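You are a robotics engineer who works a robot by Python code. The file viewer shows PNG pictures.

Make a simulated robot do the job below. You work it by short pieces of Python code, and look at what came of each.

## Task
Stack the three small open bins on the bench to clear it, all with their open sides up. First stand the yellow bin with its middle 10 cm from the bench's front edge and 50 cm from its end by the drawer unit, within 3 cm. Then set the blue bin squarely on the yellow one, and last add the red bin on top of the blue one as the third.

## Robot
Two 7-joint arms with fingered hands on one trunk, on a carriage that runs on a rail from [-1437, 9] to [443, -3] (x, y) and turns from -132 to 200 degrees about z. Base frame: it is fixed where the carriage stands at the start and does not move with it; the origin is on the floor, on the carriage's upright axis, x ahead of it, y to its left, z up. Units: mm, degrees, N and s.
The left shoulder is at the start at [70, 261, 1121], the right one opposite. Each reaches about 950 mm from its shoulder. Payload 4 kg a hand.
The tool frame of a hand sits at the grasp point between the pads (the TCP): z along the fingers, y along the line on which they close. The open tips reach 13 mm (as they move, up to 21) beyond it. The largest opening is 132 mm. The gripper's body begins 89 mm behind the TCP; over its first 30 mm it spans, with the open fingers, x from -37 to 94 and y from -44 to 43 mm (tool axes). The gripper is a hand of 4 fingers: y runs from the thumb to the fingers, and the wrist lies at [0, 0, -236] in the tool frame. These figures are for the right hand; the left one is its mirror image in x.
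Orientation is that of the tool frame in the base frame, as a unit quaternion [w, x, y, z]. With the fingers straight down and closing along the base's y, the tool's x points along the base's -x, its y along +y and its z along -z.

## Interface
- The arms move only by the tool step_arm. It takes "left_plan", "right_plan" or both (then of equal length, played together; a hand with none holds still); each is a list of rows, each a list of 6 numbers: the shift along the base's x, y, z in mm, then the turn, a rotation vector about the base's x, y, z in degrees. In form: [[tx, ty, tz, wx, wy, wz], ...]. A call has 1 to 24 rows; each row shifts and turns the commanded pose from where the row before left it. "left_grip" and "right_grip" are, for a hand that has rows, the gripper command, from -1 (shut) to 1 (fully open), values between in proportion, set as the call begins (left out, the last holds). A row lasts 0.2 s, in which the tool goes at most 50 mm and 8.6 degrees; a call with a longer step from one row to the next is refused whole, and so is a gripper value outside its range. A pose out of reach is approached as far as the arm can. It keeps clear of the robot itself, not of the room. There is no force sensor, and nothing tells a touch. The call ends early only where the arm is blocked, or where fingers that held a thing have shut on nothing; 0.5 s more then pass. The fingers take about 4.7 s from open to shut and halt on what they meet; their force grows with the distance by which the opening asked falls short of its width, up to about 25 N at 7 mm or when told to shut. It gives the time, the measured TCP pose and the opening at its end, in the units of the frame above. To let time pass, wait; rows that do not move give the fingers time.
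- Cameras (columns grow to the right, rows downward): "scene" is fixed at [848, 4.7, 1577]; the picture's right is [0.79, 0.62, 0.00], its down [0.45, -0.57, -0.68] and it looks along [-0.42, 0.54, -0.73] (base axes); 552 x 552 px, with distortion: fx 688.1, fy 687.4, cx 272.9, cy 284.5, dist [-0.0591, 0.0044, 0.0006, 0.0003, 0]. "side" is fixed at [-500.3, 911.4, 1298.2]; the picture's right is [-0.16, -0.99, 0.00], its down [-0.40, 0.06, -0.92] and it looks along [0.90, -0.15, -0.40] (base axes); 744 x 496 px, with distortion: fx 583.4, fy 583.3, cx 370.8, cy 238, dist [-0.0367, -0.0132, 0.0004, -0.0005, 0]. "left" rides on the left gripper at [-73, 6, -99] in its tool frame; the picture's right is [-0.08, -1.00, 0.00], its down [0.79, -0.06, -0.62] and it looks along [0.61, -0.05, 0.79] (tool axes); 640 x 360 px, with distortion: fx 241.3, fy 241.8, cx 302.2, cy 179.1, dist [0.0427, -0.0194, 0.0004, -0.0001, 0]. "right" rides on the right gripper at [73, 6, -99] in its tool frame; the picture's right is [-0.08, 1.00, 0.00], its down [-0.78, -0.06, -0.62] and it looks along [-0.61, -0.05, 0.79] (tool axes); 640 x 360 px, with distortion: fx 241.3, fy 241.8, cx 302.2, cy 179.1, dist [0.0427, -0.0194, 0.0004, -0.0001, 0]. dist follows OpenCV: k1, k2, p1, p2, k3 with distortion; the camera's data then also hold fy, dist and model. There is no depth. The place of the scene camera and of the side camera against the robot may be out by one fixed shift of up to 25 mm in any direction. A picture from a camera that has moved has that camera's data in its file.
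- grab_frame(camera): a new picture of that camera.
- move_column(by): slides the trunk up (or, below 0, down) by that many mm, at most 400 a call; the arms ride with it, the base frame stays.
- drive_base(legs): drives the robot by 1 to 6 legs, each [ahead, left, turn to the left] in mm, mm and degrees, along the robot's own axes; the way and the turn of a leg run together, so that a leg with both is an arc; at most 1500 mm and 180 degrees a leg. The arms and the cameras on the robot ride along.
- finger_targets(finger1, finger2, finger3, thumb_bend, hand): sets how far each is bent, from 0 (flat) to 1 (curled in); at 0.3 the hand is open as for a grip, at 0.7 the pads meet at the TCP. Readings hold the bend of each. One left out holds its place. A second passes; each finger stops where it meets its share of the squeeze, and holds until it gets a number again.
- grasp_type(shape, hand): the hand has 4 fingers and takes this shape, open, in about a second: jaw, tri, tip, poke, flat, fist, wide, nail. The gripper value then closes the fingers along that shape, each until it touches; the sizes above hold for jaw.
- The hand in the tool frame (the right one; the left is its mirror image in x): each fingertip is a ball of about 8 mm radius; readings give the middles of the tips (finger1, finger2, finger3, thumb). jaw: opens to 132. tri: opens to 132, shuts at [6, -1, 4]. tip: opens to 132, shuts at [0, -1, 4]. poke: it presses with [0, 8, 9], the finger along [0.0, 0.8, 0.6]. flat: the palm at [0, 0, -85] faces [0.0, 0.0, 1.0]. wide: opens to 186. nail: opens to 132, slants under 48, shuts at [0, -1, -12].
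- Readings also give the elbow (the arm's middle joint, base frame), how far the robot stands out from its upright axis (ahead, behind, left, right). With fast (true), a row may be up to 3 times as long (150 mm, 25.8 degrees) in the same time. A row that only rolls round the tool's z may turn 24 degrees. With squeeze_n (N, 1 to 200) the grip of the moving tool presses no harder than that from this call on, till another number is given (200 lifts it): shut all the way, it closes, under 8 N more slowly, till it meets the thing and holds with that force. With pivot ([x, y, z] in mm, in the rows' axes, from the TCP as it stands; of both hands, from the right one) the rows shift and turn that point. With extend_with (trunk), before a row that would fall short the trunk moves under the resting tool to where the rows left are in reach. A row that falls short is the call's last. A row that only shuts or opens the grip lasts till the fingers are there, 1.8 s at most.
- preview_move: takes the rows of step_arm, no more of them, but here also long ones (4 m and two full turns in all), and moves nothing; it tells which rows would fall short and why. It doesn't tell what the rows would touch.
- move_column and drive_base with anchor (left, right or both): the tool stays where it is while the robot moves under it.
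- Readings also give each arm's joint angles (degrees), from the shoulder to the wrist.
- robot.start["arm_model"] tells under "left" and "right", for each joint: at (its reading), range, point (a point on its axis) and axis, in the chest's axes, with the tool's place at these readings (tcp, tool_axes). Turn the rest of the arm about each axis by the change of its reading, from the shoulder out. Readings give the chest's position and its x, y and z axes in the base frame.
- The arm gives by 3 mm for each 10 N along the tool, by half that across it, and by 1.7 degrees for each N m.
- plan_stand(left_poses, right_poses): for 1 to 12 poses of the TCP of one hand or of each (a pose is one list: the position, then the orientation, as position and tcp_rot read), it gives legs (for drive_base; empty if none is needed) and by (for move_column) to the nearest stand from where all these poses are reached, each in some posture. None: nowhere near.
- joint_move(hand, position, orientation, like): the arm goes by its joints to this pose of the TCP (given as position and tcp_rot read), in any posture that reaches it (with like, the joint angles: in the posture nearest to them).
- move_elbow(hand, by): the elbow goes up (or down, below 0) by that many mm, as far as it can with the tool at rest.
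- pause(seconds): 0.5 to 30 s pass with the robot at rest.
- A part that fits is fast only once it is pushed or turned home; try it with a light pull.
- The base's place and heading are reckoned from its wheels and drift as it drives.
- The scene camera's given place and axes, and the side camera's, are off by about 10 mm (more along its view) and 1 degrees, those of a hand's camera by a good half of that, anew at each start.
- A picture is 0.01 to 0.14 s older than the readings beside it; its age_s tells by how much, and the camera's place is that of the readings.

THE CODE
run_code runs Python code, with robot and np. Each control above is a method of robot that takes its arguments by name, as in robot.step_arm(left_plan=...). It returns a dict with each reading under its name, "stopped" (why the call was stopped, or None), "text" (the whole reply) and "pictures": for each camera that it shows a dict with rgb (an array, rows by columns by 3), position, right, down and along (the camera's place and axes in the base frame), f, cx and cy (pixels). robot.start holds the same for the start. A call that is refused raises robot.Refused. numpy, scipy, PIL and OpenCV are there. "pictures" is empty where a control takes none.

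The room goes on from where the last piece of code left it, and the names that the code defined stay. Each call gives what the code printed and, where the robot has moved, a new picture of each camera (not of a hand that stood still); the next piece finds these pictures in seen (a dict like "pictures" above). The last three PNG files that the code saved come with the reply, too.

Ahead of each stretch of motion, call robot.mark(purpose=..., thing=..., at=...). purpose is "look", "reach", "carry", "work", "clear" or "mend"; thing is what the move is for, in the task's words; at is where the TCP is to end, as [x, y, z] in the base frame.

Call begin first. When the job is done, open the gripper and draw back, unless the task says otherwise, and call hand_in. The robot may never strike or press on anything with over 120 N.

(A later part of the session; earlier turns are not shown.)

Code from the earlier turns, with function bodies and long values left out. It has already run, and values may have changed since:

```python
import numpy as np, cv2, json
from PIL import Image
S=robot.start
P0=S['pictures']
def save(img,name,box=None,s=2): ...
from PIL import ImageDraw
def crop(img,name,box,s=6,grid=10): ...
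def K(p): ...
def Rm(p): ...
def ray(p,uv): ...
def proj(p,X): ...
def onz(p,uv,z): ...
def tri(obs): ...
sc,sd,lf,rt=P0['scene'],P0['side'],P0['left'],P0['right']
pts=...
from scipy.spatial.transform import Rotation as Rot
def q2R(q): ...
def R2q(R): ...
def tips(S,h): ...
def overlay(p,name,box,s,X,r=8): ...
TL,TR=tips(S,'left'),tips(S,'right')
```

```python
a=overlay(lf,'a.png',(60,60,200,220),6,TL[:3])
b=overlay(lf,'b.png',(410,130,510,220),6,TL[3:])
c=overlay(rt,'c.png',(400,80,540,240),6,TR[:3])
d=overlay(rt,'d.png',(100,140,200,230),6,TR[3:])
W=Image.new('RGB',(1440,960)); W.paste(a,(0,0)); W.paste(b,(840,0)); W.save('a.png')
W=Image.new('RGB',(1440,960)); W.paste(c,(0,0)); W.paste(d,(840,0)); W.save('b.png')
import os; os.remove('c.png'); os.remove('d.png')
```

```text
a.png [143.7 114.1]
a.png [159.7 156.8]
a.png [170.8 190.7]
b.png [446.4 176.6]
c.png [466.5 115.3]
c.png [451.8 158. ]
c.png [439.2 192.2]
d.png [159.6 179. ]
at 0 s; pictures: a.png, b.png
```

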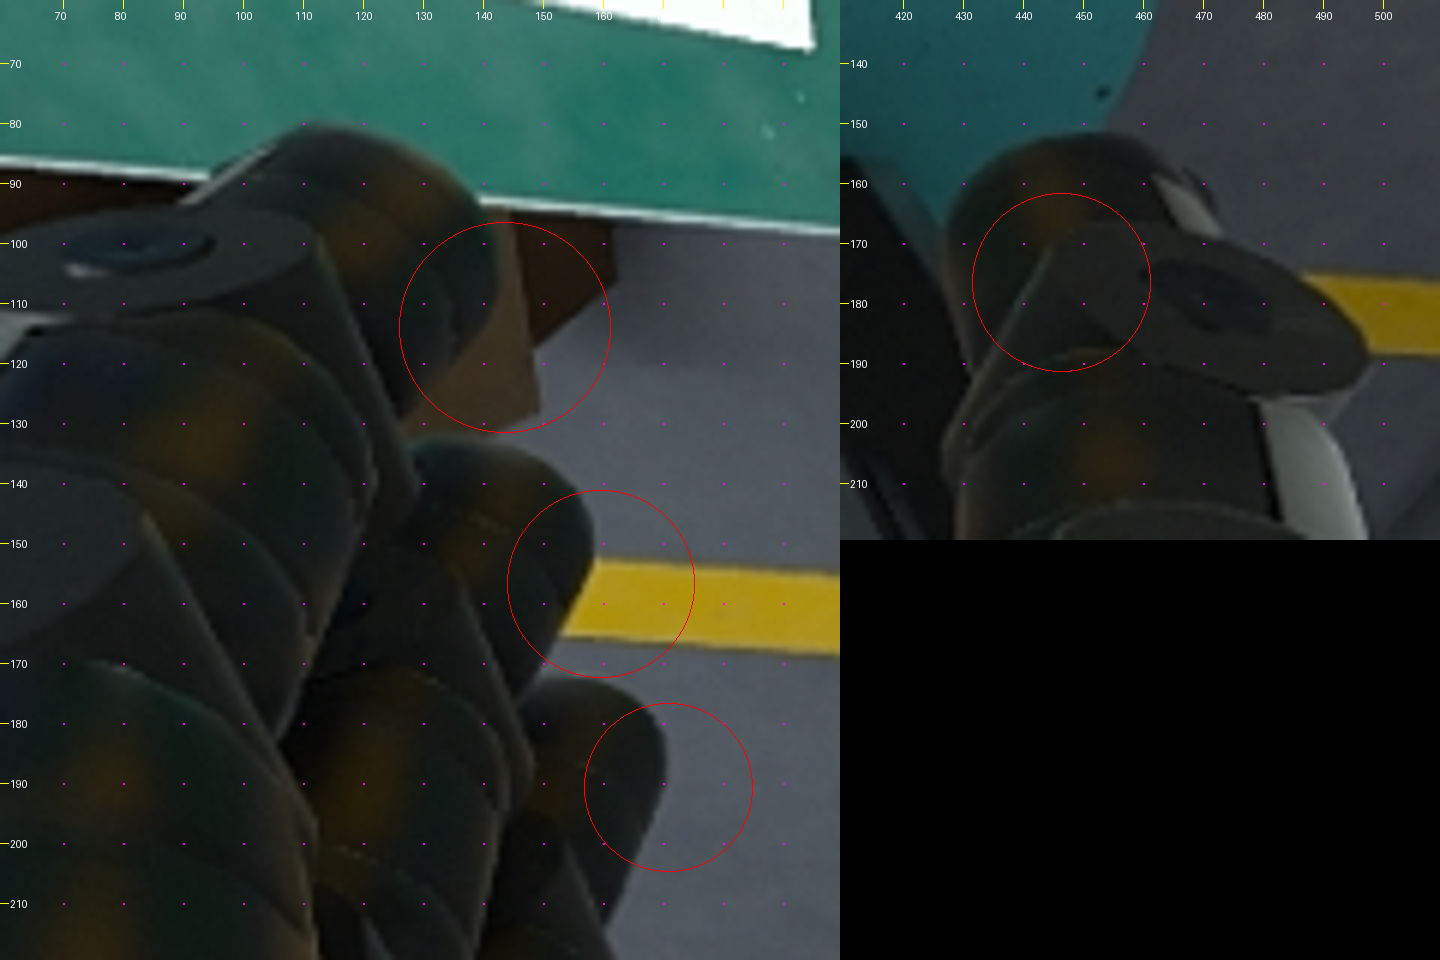

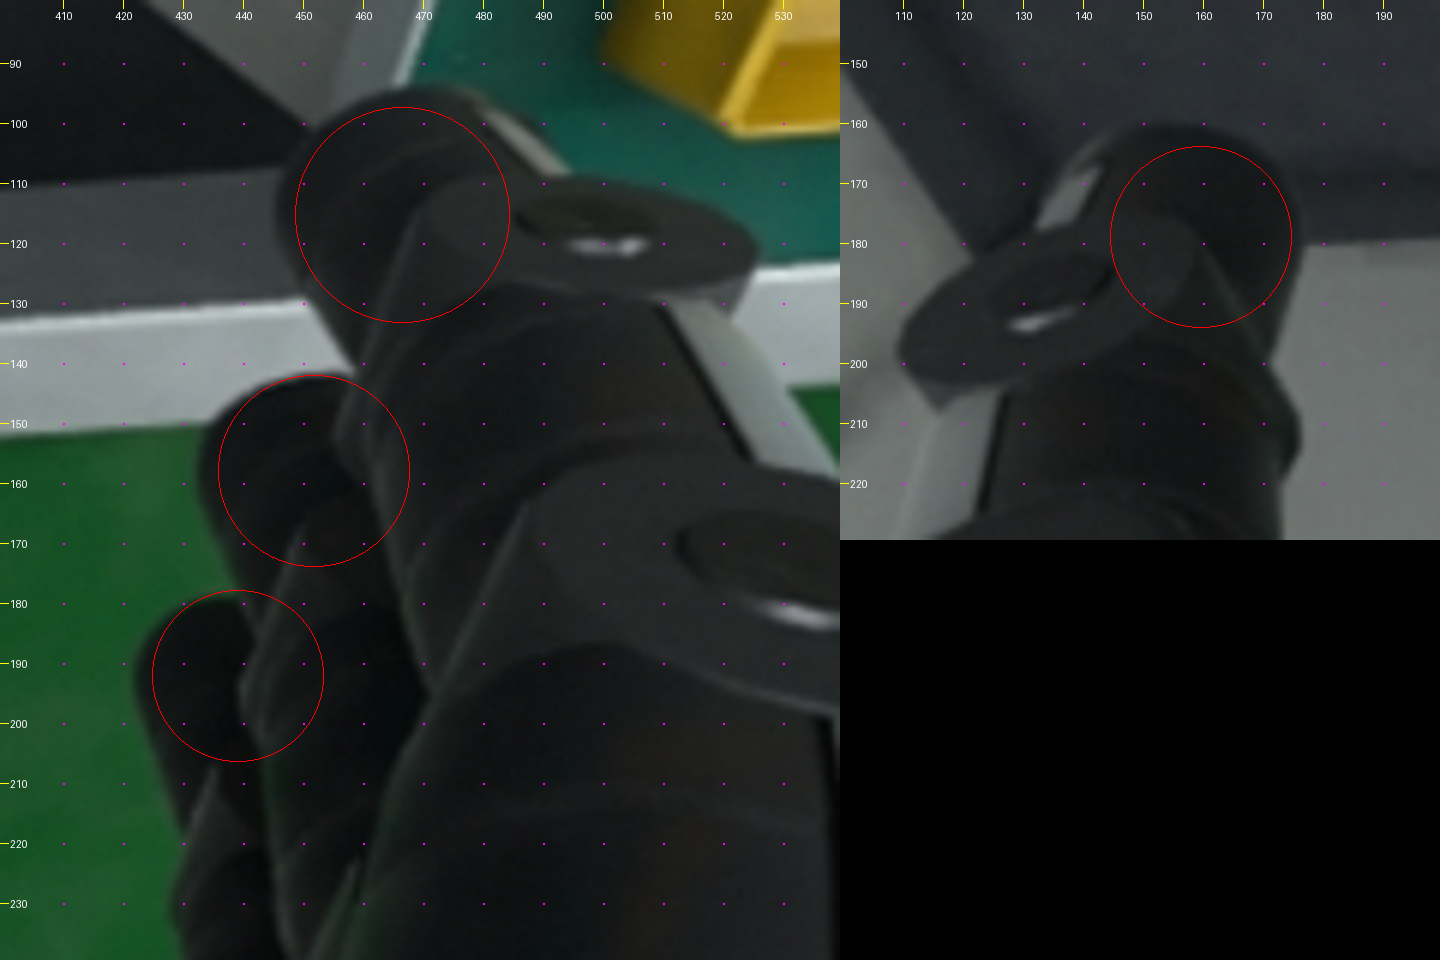

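```python
from scipy.optimize import least_squares
for k in P0: P0[k]['name']=k
CAMS=['scene','side','left','right']
CAL={k:np.zeros(6) for k in CAMS}
def fix(p,c=None):
    c=CAL[p['name']] if c is None else c
    R=Rm(p); q=dict(p); q['position']=np.array(p['position'])+R.T@c[:3]
    R2=Rot.from_rotvec(np.radians(c[3:])).as_matrix()@R
    q['right'],q['down'],q['along']=R2; return q
def fproj(p,X):
    c=(np.atleast_2d(X)-p['position'])@np.array([p['right'],p['down'],p['along']]).T
    x=c[:,0]/c[:,2];y=c[:,1]/c[:,2];r2=x*x+y*y;k1,k2,p1,p2,k3=p['dist']
    g=1+k1*r2+k2*r2*r2
    return np.stack([p['f']*(x*g+2*p1*x*y+p2*(r2+2*x*x))+p['cx'],p['fy']*(y*g+p1*(r2+2*y*y)+2*p2*x*y)+p['cy']],1)
known=[(sc,TL[0],(245.2,196.7),.8),(sc,TL[1],(231.6,190),.8),(sc,TL[2],(218.2,183.2),.8),(sc,TL[3],(148.8,255.5),1),(sc,TR[2],(149.7,448.2),1),
(sd,TL[2],(527.8,174),.8),(sd,TL[1],(522,170),1),(sd,TL[0],(516.3,165.7),1),(sd,TL[3],(603.7,164.7),.7),(sd,TR[0],(653.5,122.3),.8),(sd,TR[1],(647,119.7),1),(sd,TR[2],(640.5,117.3),1),
(lf,TL[0],(119,102),2.5),(lf,TL[1],(139,151),2),(lf,TL[2],(153,188),2),(lf,TL[3],(447,169.5),2),
(rt,TR[0],(467,113.5),2.5),(rt,TR[1],(450.5,158.5),2),(rt,TR[2],(437.5,193),2),(rt,TR[3],(159.5,177),2)]
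pts['y_br']=pts['y_br'][:2]+[(rt,(518.5,102.5))]
pts['y_bl']=pts['y_bl'][:2]+[(rt,(607,97))]
table=['corner','card_fr','card_fl','card_bl','card_br']
rim=['y_fl','y_fr','y_br','y_bl','b_fr','b_fl','r_fr','r_fl']
loose=['stamp','grains','run','estop','box_top_fr','box_bot_fr','tester_fr']
front=[(sd,(390,332)),(sd,(0,370)),(sc,(282,230)),(sc,(441,90)),(lf,(60,86))]
endp=[(lf,(383,0)),(sc,(300,479)),(rt,(497,0)),(rt,(465,92))]
def BA(verbose=True):
    names=list(pts)
    x0=np.concatenate([np.concatenate([CAL[k] for k in CAMS]),[0,0,0],[755,805,0]]+[tri([(fix(p),uv) for p,uv in pts[n]])[0] for n in names])
    def res(x):
        C={k:x[6*i:6*i+6] for i,k in enumerate(CAMS)}; sh=x[24:27]; zt,zr,th=x[27:30]; X=dict(zip(names,x[30:].reshape(-1,3)))
        cache={}
        def F(p):
            if id(p) not in cache: cache[id(p)]=fix(p,C[p['name']])
            return cache[id(p)]
        r=[sh/13]
        for k in CAMS[:2]: r+=[(C[k][:3]-Rm(P0[k])@sh)/[5,5,10],C[k][3:]/.6]
        for k in CAMS[2:]: r+=[C[k][:3]/[3,3,6],C[k][3:]/.4]
        for p,Y,uv,s in known: r.append((fproj(F(p),Y)[0]-uv)/s)
        for n in names:
            for p,uv in pts[n]: r.append((fproj(F(p),X[n])[0]-uv)/(1.5 if n in loose else .9 if n in rim else .5))
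            if n in table: r.append([(X[n][2]-zt)/.4])
            if n in rim: r.append([(X[n][2]-zr)/.7])
        t=np.radians(th); ex=np.array([np.cos(t),np.sin(t),0]);ey=np.array([-np.sin(t),np.cos(t),0])
        for p,uv in front: r.append([(onz(F(p),uv,zt)-X['corner'])@ex/2.5])
        for p,uv in endp: r.append([(onz(F(p),uv,zt)-X['corner'])@ey/2])
        return np.concatenate(r)
    s=least_squares(res,x0,loss='soft_l1',f_scale=2)
    x=s.x
    for i,k in enumerate(CAMS): CAL[k]=x[6*i:6*i+6].copy()
    X=dict(zip(names,x[30:].reshape(-1,3)))
    if verbose:
        print('cost',s.cost,len(s.fun),len(x)); print({k:np.round(v,2).tolist() for k,v in CAL.items()}); print('shift',x[24:27],'zt,zr,th',np.round(x[27:30],2).tolist())
        for n in names: print(n,X[n])
    return X,x[27:30]
X,(ZT,ZR,TH)=BA()
for nm,uv in dict(b_bl=(313,227.5),b_br=(366,223.5),r_bl=(254.5,232),r_br=(309,228)).items(): print(nm,onz(fix(sd),uv,ZR))
print('grains',[onz(fix(sd),uv,ZT) for uv in [(341,308),(336,315),(271,317),(320,301),(297,323)]])
```

```text
cost 15.304872475635511 179 90
{'scene': [-3.7, 13.68, 10.43, 0.27, 0.43, -0.76], 'side': [6.23, 6.85, 2.04, 0.3, -0.07, -0.79], 'left': [4.04, 2.69, 8.12, -0.11, -0.24, -0.11], 'right': [1.64, 0.06, 0.13, 0.13, 0.42, 0.14]}
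shift [ 0.7 -6.4 -9.9] zt,zr,th [751.46, 801.28, -0.35]
corner [307.9 339.  751.3]
card_fr [350.3 566.8 751.6]
card_fl [361.9 693.3 751.3]
card_bl [438.2 686.4 751.6]
card_br [425.7 559.3 751.6]
y_fl [462.9 494.7 800.9]
y_fr [463.3 381.3 801.3]
y_br [628.2 380.5 801.4]
y_bl [628.3 494.7 801.4]
b_fr [500.8 728.9 801.5]
b_fl [501.1 842.7 801.2]
r_fr [502.1 851.4 801.3]
r_fl [502.  967.1 801.2]
stamp [489.2 645.9 812.9]
grains [400.8 876.4 750.7]
run [ 587.4 1048.9  836.7]
estop [656.6 629.1 954.8]
box_top_fr [ 683.   595.8 1011.9]
box_bot_fr [683.1 596.6 912.8]
tester_fr [ 552.2 1010.9  828.3]
b_bl [667.6 841.6 801.3]
b_br [667.6 725.3 801.3]
r_bl [667.2 966.6 801.3]
r_br [666.5 850.3 801.3]
grains [array([403. , 814.1, 751.5]), array([380.8, 825.6, 751.5]), array([395.2, 938.8, 751.5]), array([435.1, 849.1, 751.5]), array([367.1, 894.8, 751.5])]
at 0 s; pictures: none, as the robot has not moved
```

```python
SC,SD=fix(sc),fix(sd)
print('pad',[onz(SC,uv,ZT+12) for uv in [(391,279),(429,299),(352,321)]],onz(SC,(470,324),ZT+4))
print('knobs',tri([(SC,(497,223)),(SD,(379.5,155.5))]),tri([(SC,(518,198)),(SD,(348.5,157.5))]))
def onx(p,uv,x):
    o,d=ray(p,uv); return o+d*(x-o[0])/d[0]
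print('counter',[onx(SD,uv,683) for uv in [(269,147),(321,170),(313,158)]],'box left',onx(SD,(331,130),683))
qd=[0,1,0,0]
print(q2R(qd))
poses=[[545,384,775]+qd,[545,384,880]+qd,[405,785,775]+qd,[580,731,775]+qd,[580,854,775]+qd,[580,854,900]+qd,[405,785,950]+qd]
print(robot.plan_stand(left_poses=poses))
crop(sc['rgb'],'a.png',(100,0,300,200),s=5)
crop(sc['rgb'],'b.png',(345,170,415,225),s=14)
```

```text
pad [array([526.9, 698.6, 763.5]), array([595.9, 697.5, 763.5]), array([525.4, 588.6, 763.5])] [667.9 697.3 755.5]
knobs (array([662.4, 696.6, 956.3]), [2.0168061123254066, 2.0168061123250896]) (array([663.1, 761.7, 955.7]), [1.875114524075084, 1.8751145240750124])
counter [array([683. , 921.3, 980.5]), array([683. , 817.1, 924.7]), array([683. , 832.6, 951.8])] box left [ 683.   792.6 1009. ]
[[ 1.  0.  0.]
 [ 0. -1.  0.]
 [ 0.  0. -1.]]
{'stopped': None, 'text': 'legs: [[230.8, -1.4, 0.0]]\nby: 0.0', 'legs': [[230.8, -1.4, 0.0]], 'by': 0.0, 'pictures': {}}
at 0 s; pictures: scene, side, a.png, b.png
```

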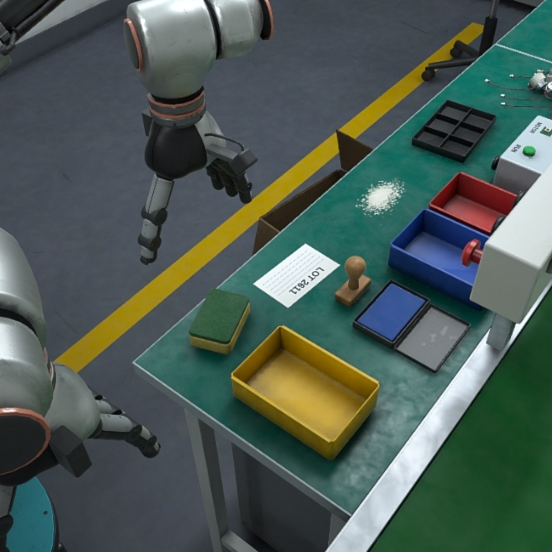

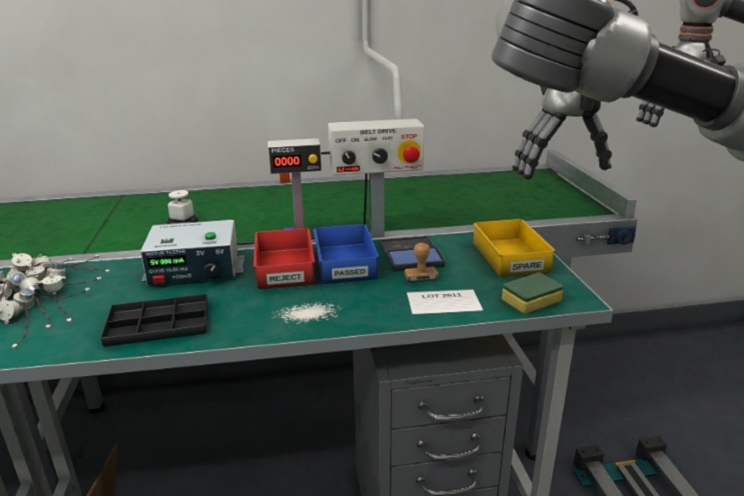

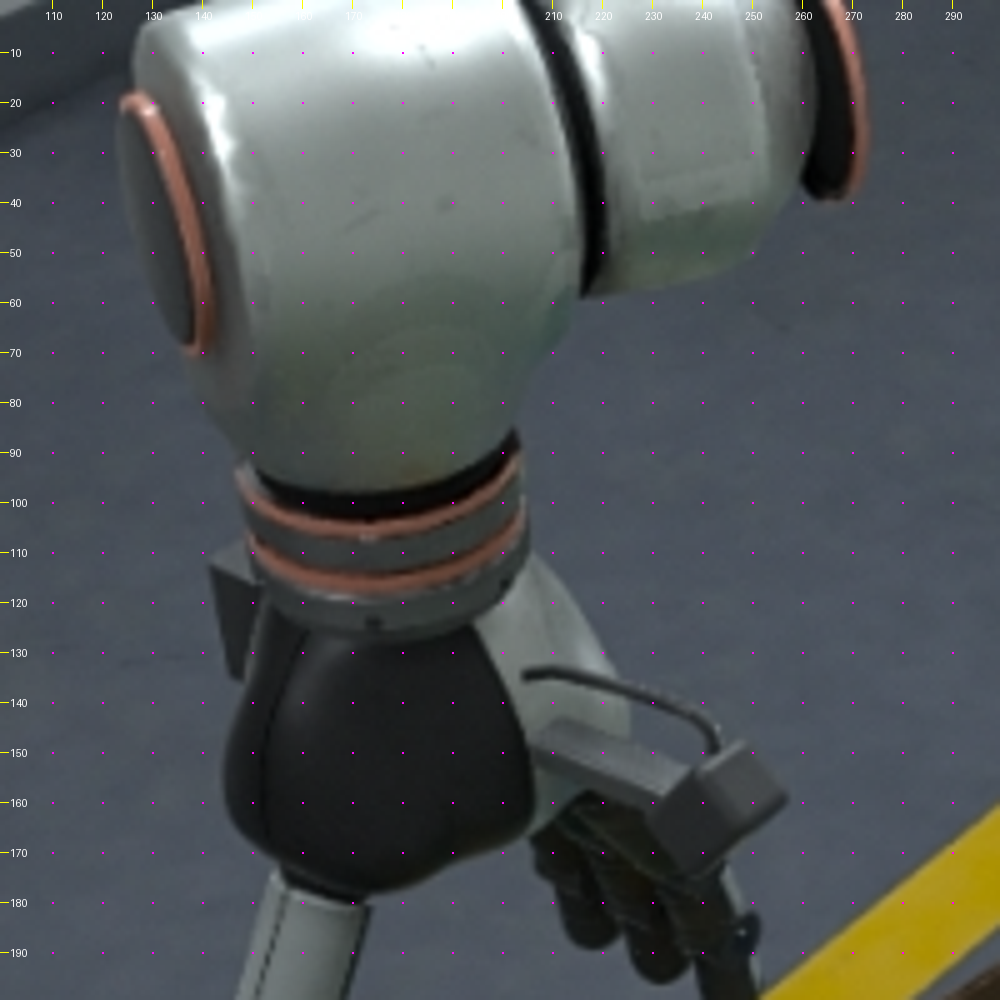

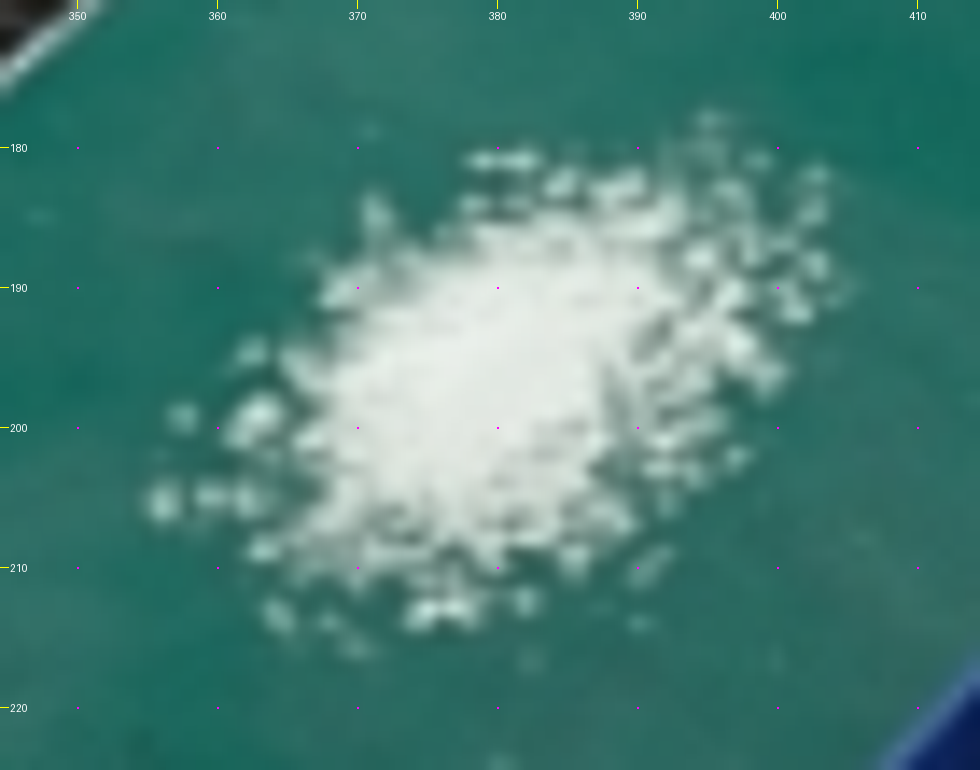

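```python
robot.mark(purpose='reach',thing='yellow bin',at=[545,385,780])
r=robot.drive_base(legs=[[235,-1.4,0]])
print(r['text'])
```

```text
time: 2.2
left_position: [617.1, 428.0, 1001.6]
left_tcp_rot: [0.0, 0.001, 1.0, -0.001]
left_opening: 132.1
left_shape: jaw
left_bend: [0.3, 0.3, 0.3, 0.3]
left_fingertips: [[-22.6, 74.4, 5.0], [0.0, 73.8, 4.9], [22.7, 74.0, 4.8], [0.2, -75.6, 3.6]]
left_joint angles: [0.5, 108.0, 6.6, 116.9, -70.8, 88.0, -62.5]
left_elbow: [339.2, 612.4, 1238.6]
right_position: [789.7, 87.1, 1033.4]
right_tcp_rot: [0.0, 0.001, 1.0, 0.0]
right_opening: 131.8
right_shape: jaw
right_bend: [0.3, 0.3, 0.3, 0.3]
right_fingertips: [[22.2, 74.2, 5.6], [0.2, 74.2, 5.0], [-22.6, 74.3, 5.3], [-0.7, -75.3, 4.1]]
right_joint angles: [97.0, -4.0, -73.6, 58.1, -92.5, 107.2, 152.7]
right_elbow: [670.7, -208.2, 1173.1]
trunk travel left (down, up): [-599.0, 341.0]
robot x, y, heading: [236.8, -0.8, -0.1]
stands out: [660.0, 1884.0, 694.0, 322.0]
chest position: [238.7, -1.1, 1121.4]
chest axes: [[1.0, -0.0036, -0.0009], [0.0036, 1.0, -0.0001], [0.0009, 0.0001, 1.0]]
at 2 s; pictures: scene, right, left, side
```

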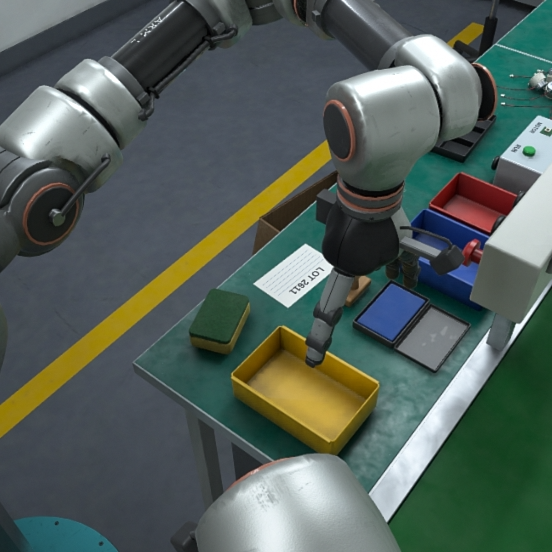

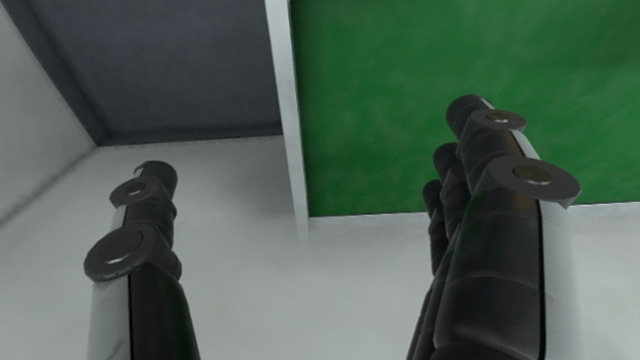

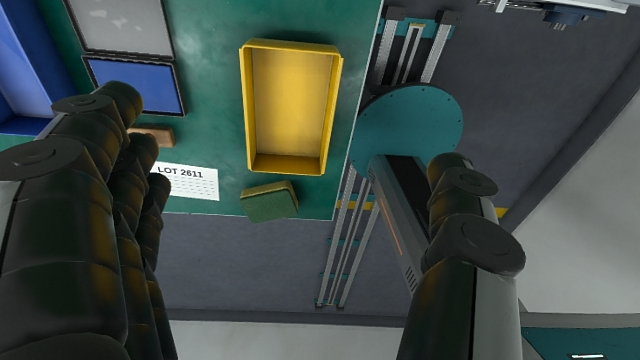

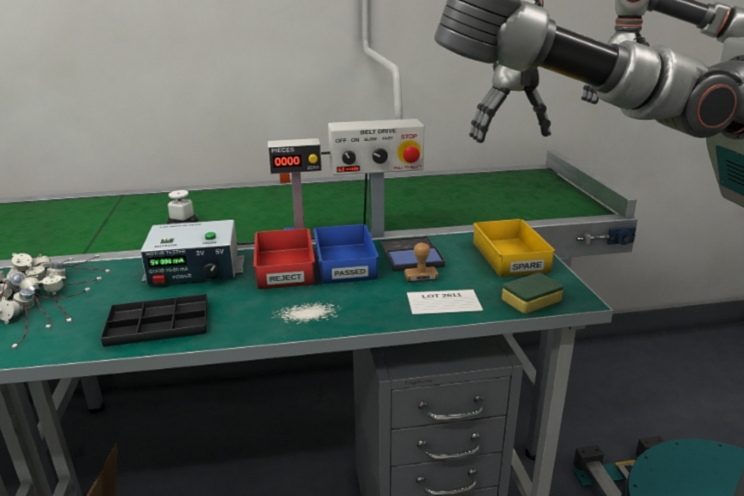

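```python
def snap():
    P={k:dict(v) for k,v in seen.items()}
    for k in P: P[k]['name']=k
    return P
P1=snap(); S1=r
l1=P1['left']
def marks(p,name,box,s,Xs):
    im=crop(p['rgb'],name,box,s); d=ImageDraw.Draw(im)
    for x in Xs:
        u=fproj(fix(p),x)[0]; U=(u[0]-box[0]+.5)*s;V=(u[1]-box[1]+.5)*s
        d.line([(U-6,V),(U+6,V)],fill=(255,0,0));d.line([(U,V-6),(U,V+6)],fill=(255,0,0))
    im.save(name); return im
marks(l1,'a.png',(200,25,370,230),6,list(X.values()))
TL1=tips(S1,'left')
overlay(fix(P1['scene']),'b.png',(290,240,430,380),7,TL1)
overlay(fix(P1['side']),'c.png',(455,80,565,150),10,TL1)
```

```text
b.png [409.6 282.4]
b.png [392.  273.8]
b.png [375.1 265. ]
b.png [314.9 357.5]
c.png [472.6 133.8]
c.png [476.4 136.3]
c.png [480. 139.]
c.png [545.1 132.2]
at 2 s; pictures: a.png, b.png, c.png
```

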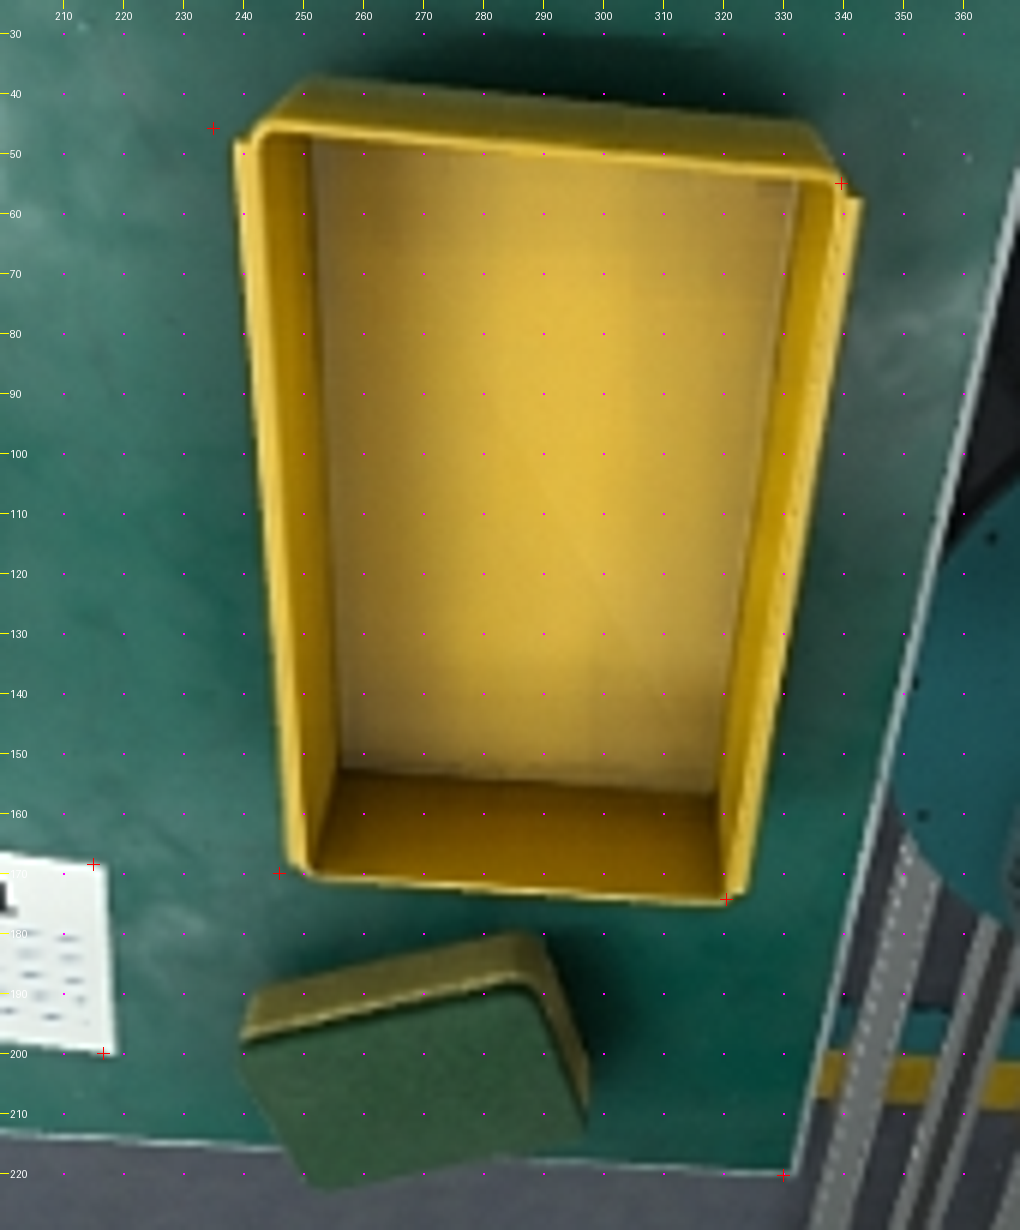

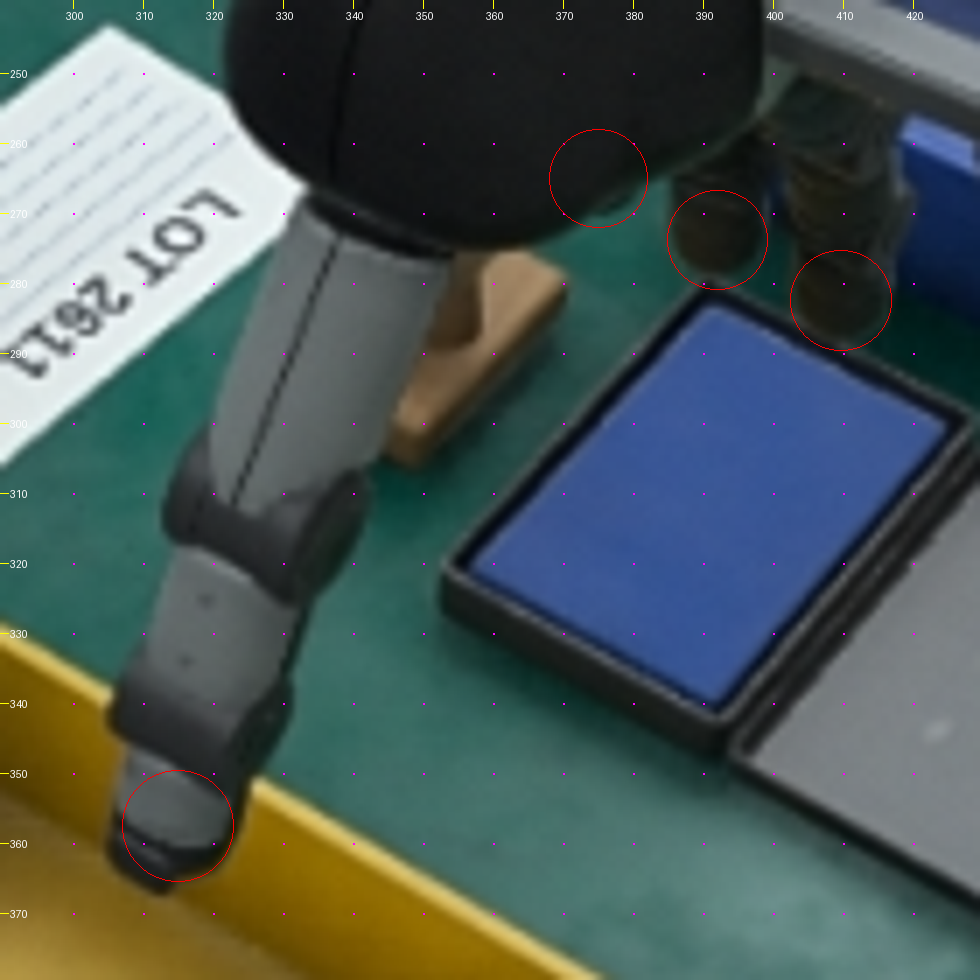

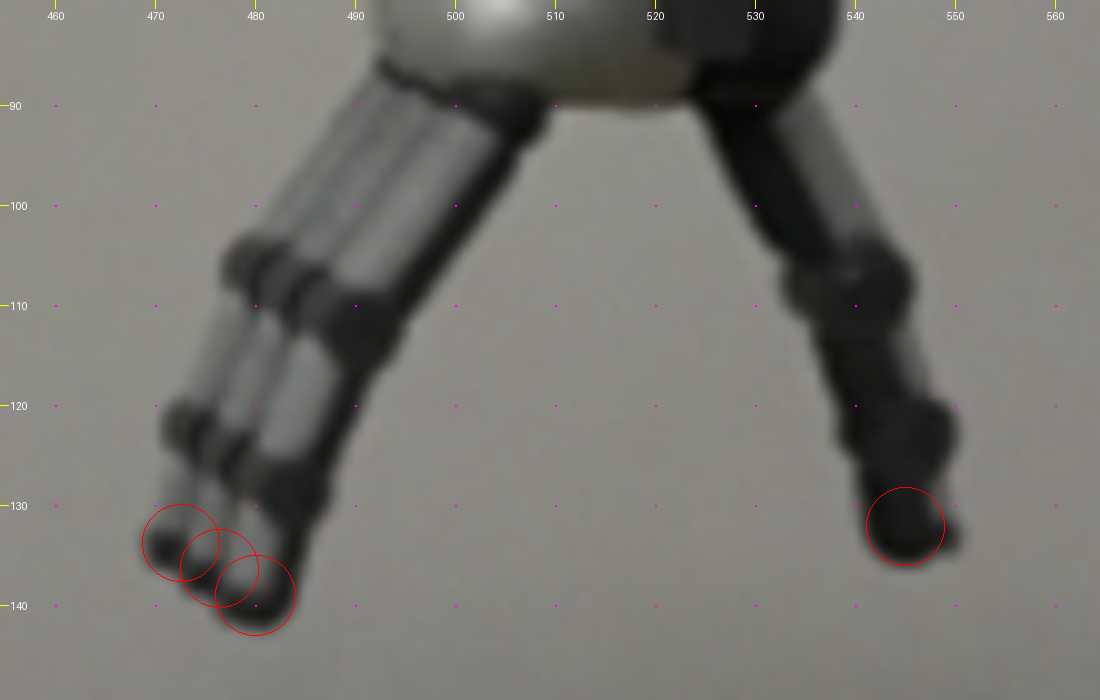

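```python
pts['corner'].append((l1,(332,220.2))); pts['card_fr'].append((l1,(218.7,200.4))); pts['card_br'].append((l1,(217.2,168.7)))
pts['y_bl'].append((l1,(238.2,44.3))); pts['y_br'].append((l1,(343.8,53.6))); pts['y_fl'].append((l1,(247.5,170.8))); pts['y_fr'].append((l1,(323.6,175.4)))
known+=[(P1['scene'],TL1[0],(409.7,281),1),(P1['scene'],TL1[1],(392,272.5),1),(P1['scene'],TL1[3],(315.3,356.5),1.2),(P1['side'],TL1[3],(545,131.8),.7),(P1['side'],TL1[2],(480.2,138.5),.8)]
X,(ZT,ZR,TH)=BA()
Rd=q2R([0,1,0,0])
CMD={'p':np.array([616.3,428.7,1002.3]),'R':q2R(S1['left_tcp_rot'])}
def rows_to(way,dturn=(0,0,0),n=12,turn_span=(0,1),ease=True,rad=30):
    P=np.array([CMD['p']]+[np.array(w,float) for w in way])
    # polyline with rounded corners
    Q=[P[0]]
    for i in range(1,len(P)-1):
        a=P[i-1]-P[i];b=P[i+1]-P[i];ra=min(rad,np.linalg.norm(a)/2,np.linalg.norm(b)/2)
        A=P[i]+a/np.linalg.norm(a)*ra;B=P[i]+b/np.linalg.norm(b)*ra
        for t in np.linspace(0,1,9): Q.append((1-t)**2*A+2*t*(1-t)*P[i]+t*t*B)
    Q.append(P[-1]);Q=np.array(Q)
    s=np.concatenate([[0],np.cumsum(np.linalg.norm(np.diff(Q,axis=0),axis=1))])
    w=np.ones(n)
    if ease:
        k=max(1,n//4)
        for i in range(k): w[i]=w[n-1-i]=(i+1)/(k+1)
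    u=np.concatenate([[0],np.cumsum(w)])/w.sum()
    pp=np.stack([np.interp(u*s[-1],s,Q[:,j]) for j in range(3)],1)
    tt=np.clip((np.linspace(0,1,n+1)-turn_span[0])/(turn_span[1]-turn_span[0]),0,1)
    return np.hstack([np.diff(pp,axis=0),np.outer(np.diff(tt),dturn)]).tolist()
def go(rows,**kw):
    global LAST
    r=robot.step_arm(left_plan=rows,**kw)
    for w in rows:
        CMD['p']=CMD['p']+w[:3]; CMD['R']=Rot.from_rotvec(np.radians(w[3:])).as_matrix()@CMD['R']
    LAST=r
    print('stopped',r['stopped'],'cmd',CMD['p'])
    for k in ['time','left_position','left_tcp_rot','left_opening','left_bend','left_fingertips','left_joint angles','left_elbow','chest position']: print(k,r[k])
    return r
rows=rows_to([[545,384,835]],(0,0,180),n=22)
print(robot.preview_move(left_plan=rows+[[0,0,-55,0,0,0]])['text'])
```

```text
cost 26.887116155541477 203 90
{'scene': [-3.51, 16.13, 10.71, 0.14, 0.45, -1.05], 'side': [4.32, 5.79, 6.15, 0.31, -0.24, -0.85], 'left': [4.45, 2.45, 9.01, 0.06, 0.14, -0.44], 'right': [2.26, -0.09, 0.24, 0.18, 0.63, 0.06]}
shift [  2.7  -6.3 -10.6] zt,zr,th [752.4, 802.15, -0.62]
corner [306.8 339.6 752.3]
card_fr [350.4 566.6 752.6]
card_fl [362.9 692.8 752.3]
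card_bl [438.9 685.3 752.5]
card_br [425.9 558.2 752.5]
y_fl [462.5 494.1 801.8]
y_fr [462.6 380.  802.3]
y_br [628.5 378.1 802.4]
y_bl [629.2 492.1 802.2]
b_fr [501.8 727.4 802.3]
b_fl [502.4 840.9 802. ]
r_fr [503.5 849.6 802.1]
r_fl [503.7 965.  802.1]
stamp [489.8 644.7 813.4]
grains [402.1 874.9 751.7]
run [ 589.6 1046.3  836.9]
estop [657.6 627.3 954.6]
box_top_fr [ 684.2  593.8 1011.5]
box_bot_fr [683.8 594.6 912.6]
tester_fr [ 554.2 1008.5  828.6]
every row is in reach
left fingertips at the last pose, as now bent (base frame): [[521.0, 310.0, 776.0], [544.0, 310.0, 776.0], [567.0, 309.0, 776.0], [545.0, 460.0, 777.0]]
at 2 s; pictures: scene, side
```

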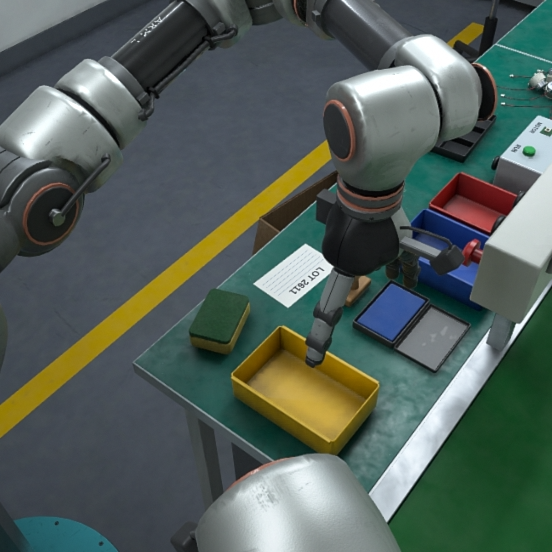

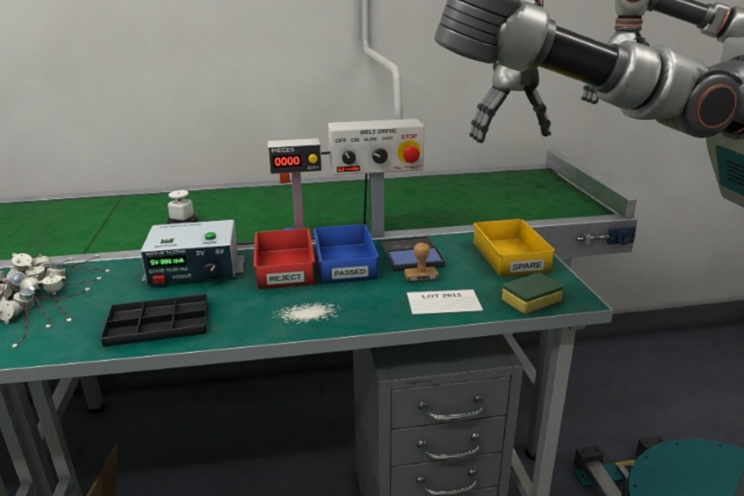

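```python
robot.mark(purpose='reach',thing='yellow bin',at=[545,382,778])
rows=rows_to([[545.5,382,840]],(0,0,179.5),n=22)
r=go(rows,left_grip=-0.58)
```

```text
stopped None cmd [545.5 382.  840. ]
time 6.9
left_position [544.9, 381.6, 840.4]
left_tcp_rot [-0.002, 1.0, -0.007, 0.001]
left_opening 27.5
left_bend [0.62, 0.62, 0.62, 0.62]
left_fingertips [[-23.1, 22.3, 4.9], [1.1, 21.7, 5.2], [22.8, 22.7, 5.1], [0.0, -24.5, 4.4]]
left_joint angles [-13.5, 114.4, -9.7, 134.7, -88.9, 56.6, 134.7]
left_elbow [373.1, 602.2, 1256.0]
chest position [238.2, -1.3, 1120.9]
at 7 s; pictures: scene, left, side
```

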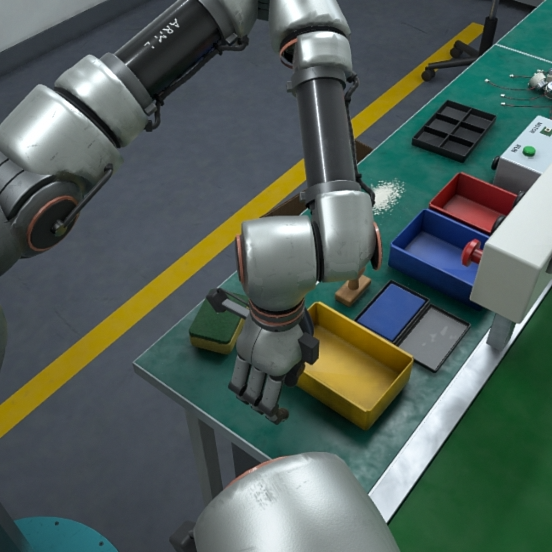

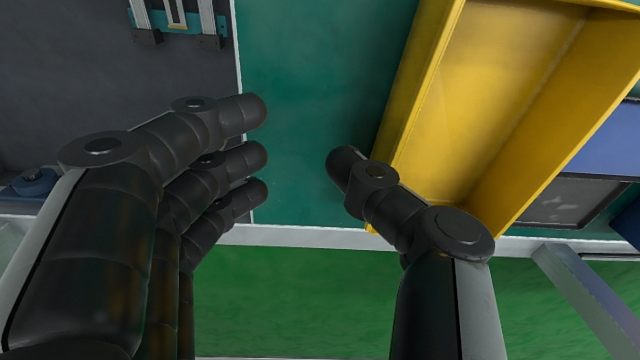

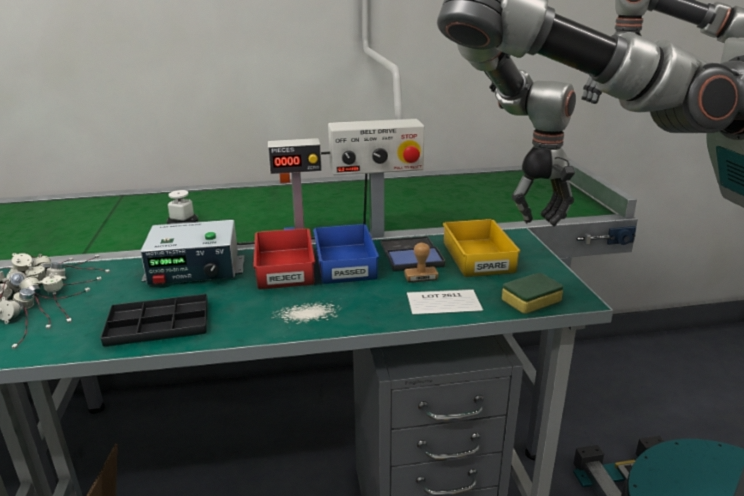

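```python
P2=snap(); S2=r
g=robot.grab_frame(camera='side'); print(g.keys(), g['text'])
gs=g['pictures']['side']['rgb']
d=np.abs(gs.astype(int)-sd['rgb'].astype(int)).max(2)
d2=np.abs(gs.astype(int)-P2['side']['rgb'].astype(int)).max(2)
save(np.clip(np.vstack([d[100:400],d2[100:400]])*4,0,255).astype(np.uint8),'a.png',s=1.6)
crop(P2['side']['rgb'],'b.png',(380,140,600,300),s=6)
crop(P2['scene']['rgb'],'c.png',(200,270,480,450),s=5)
```

```text
dict_keys(['stopped', 'text', 'taken', 'pictures']) taken
at 7 s; pictures: a.png, b.png, c.png
```

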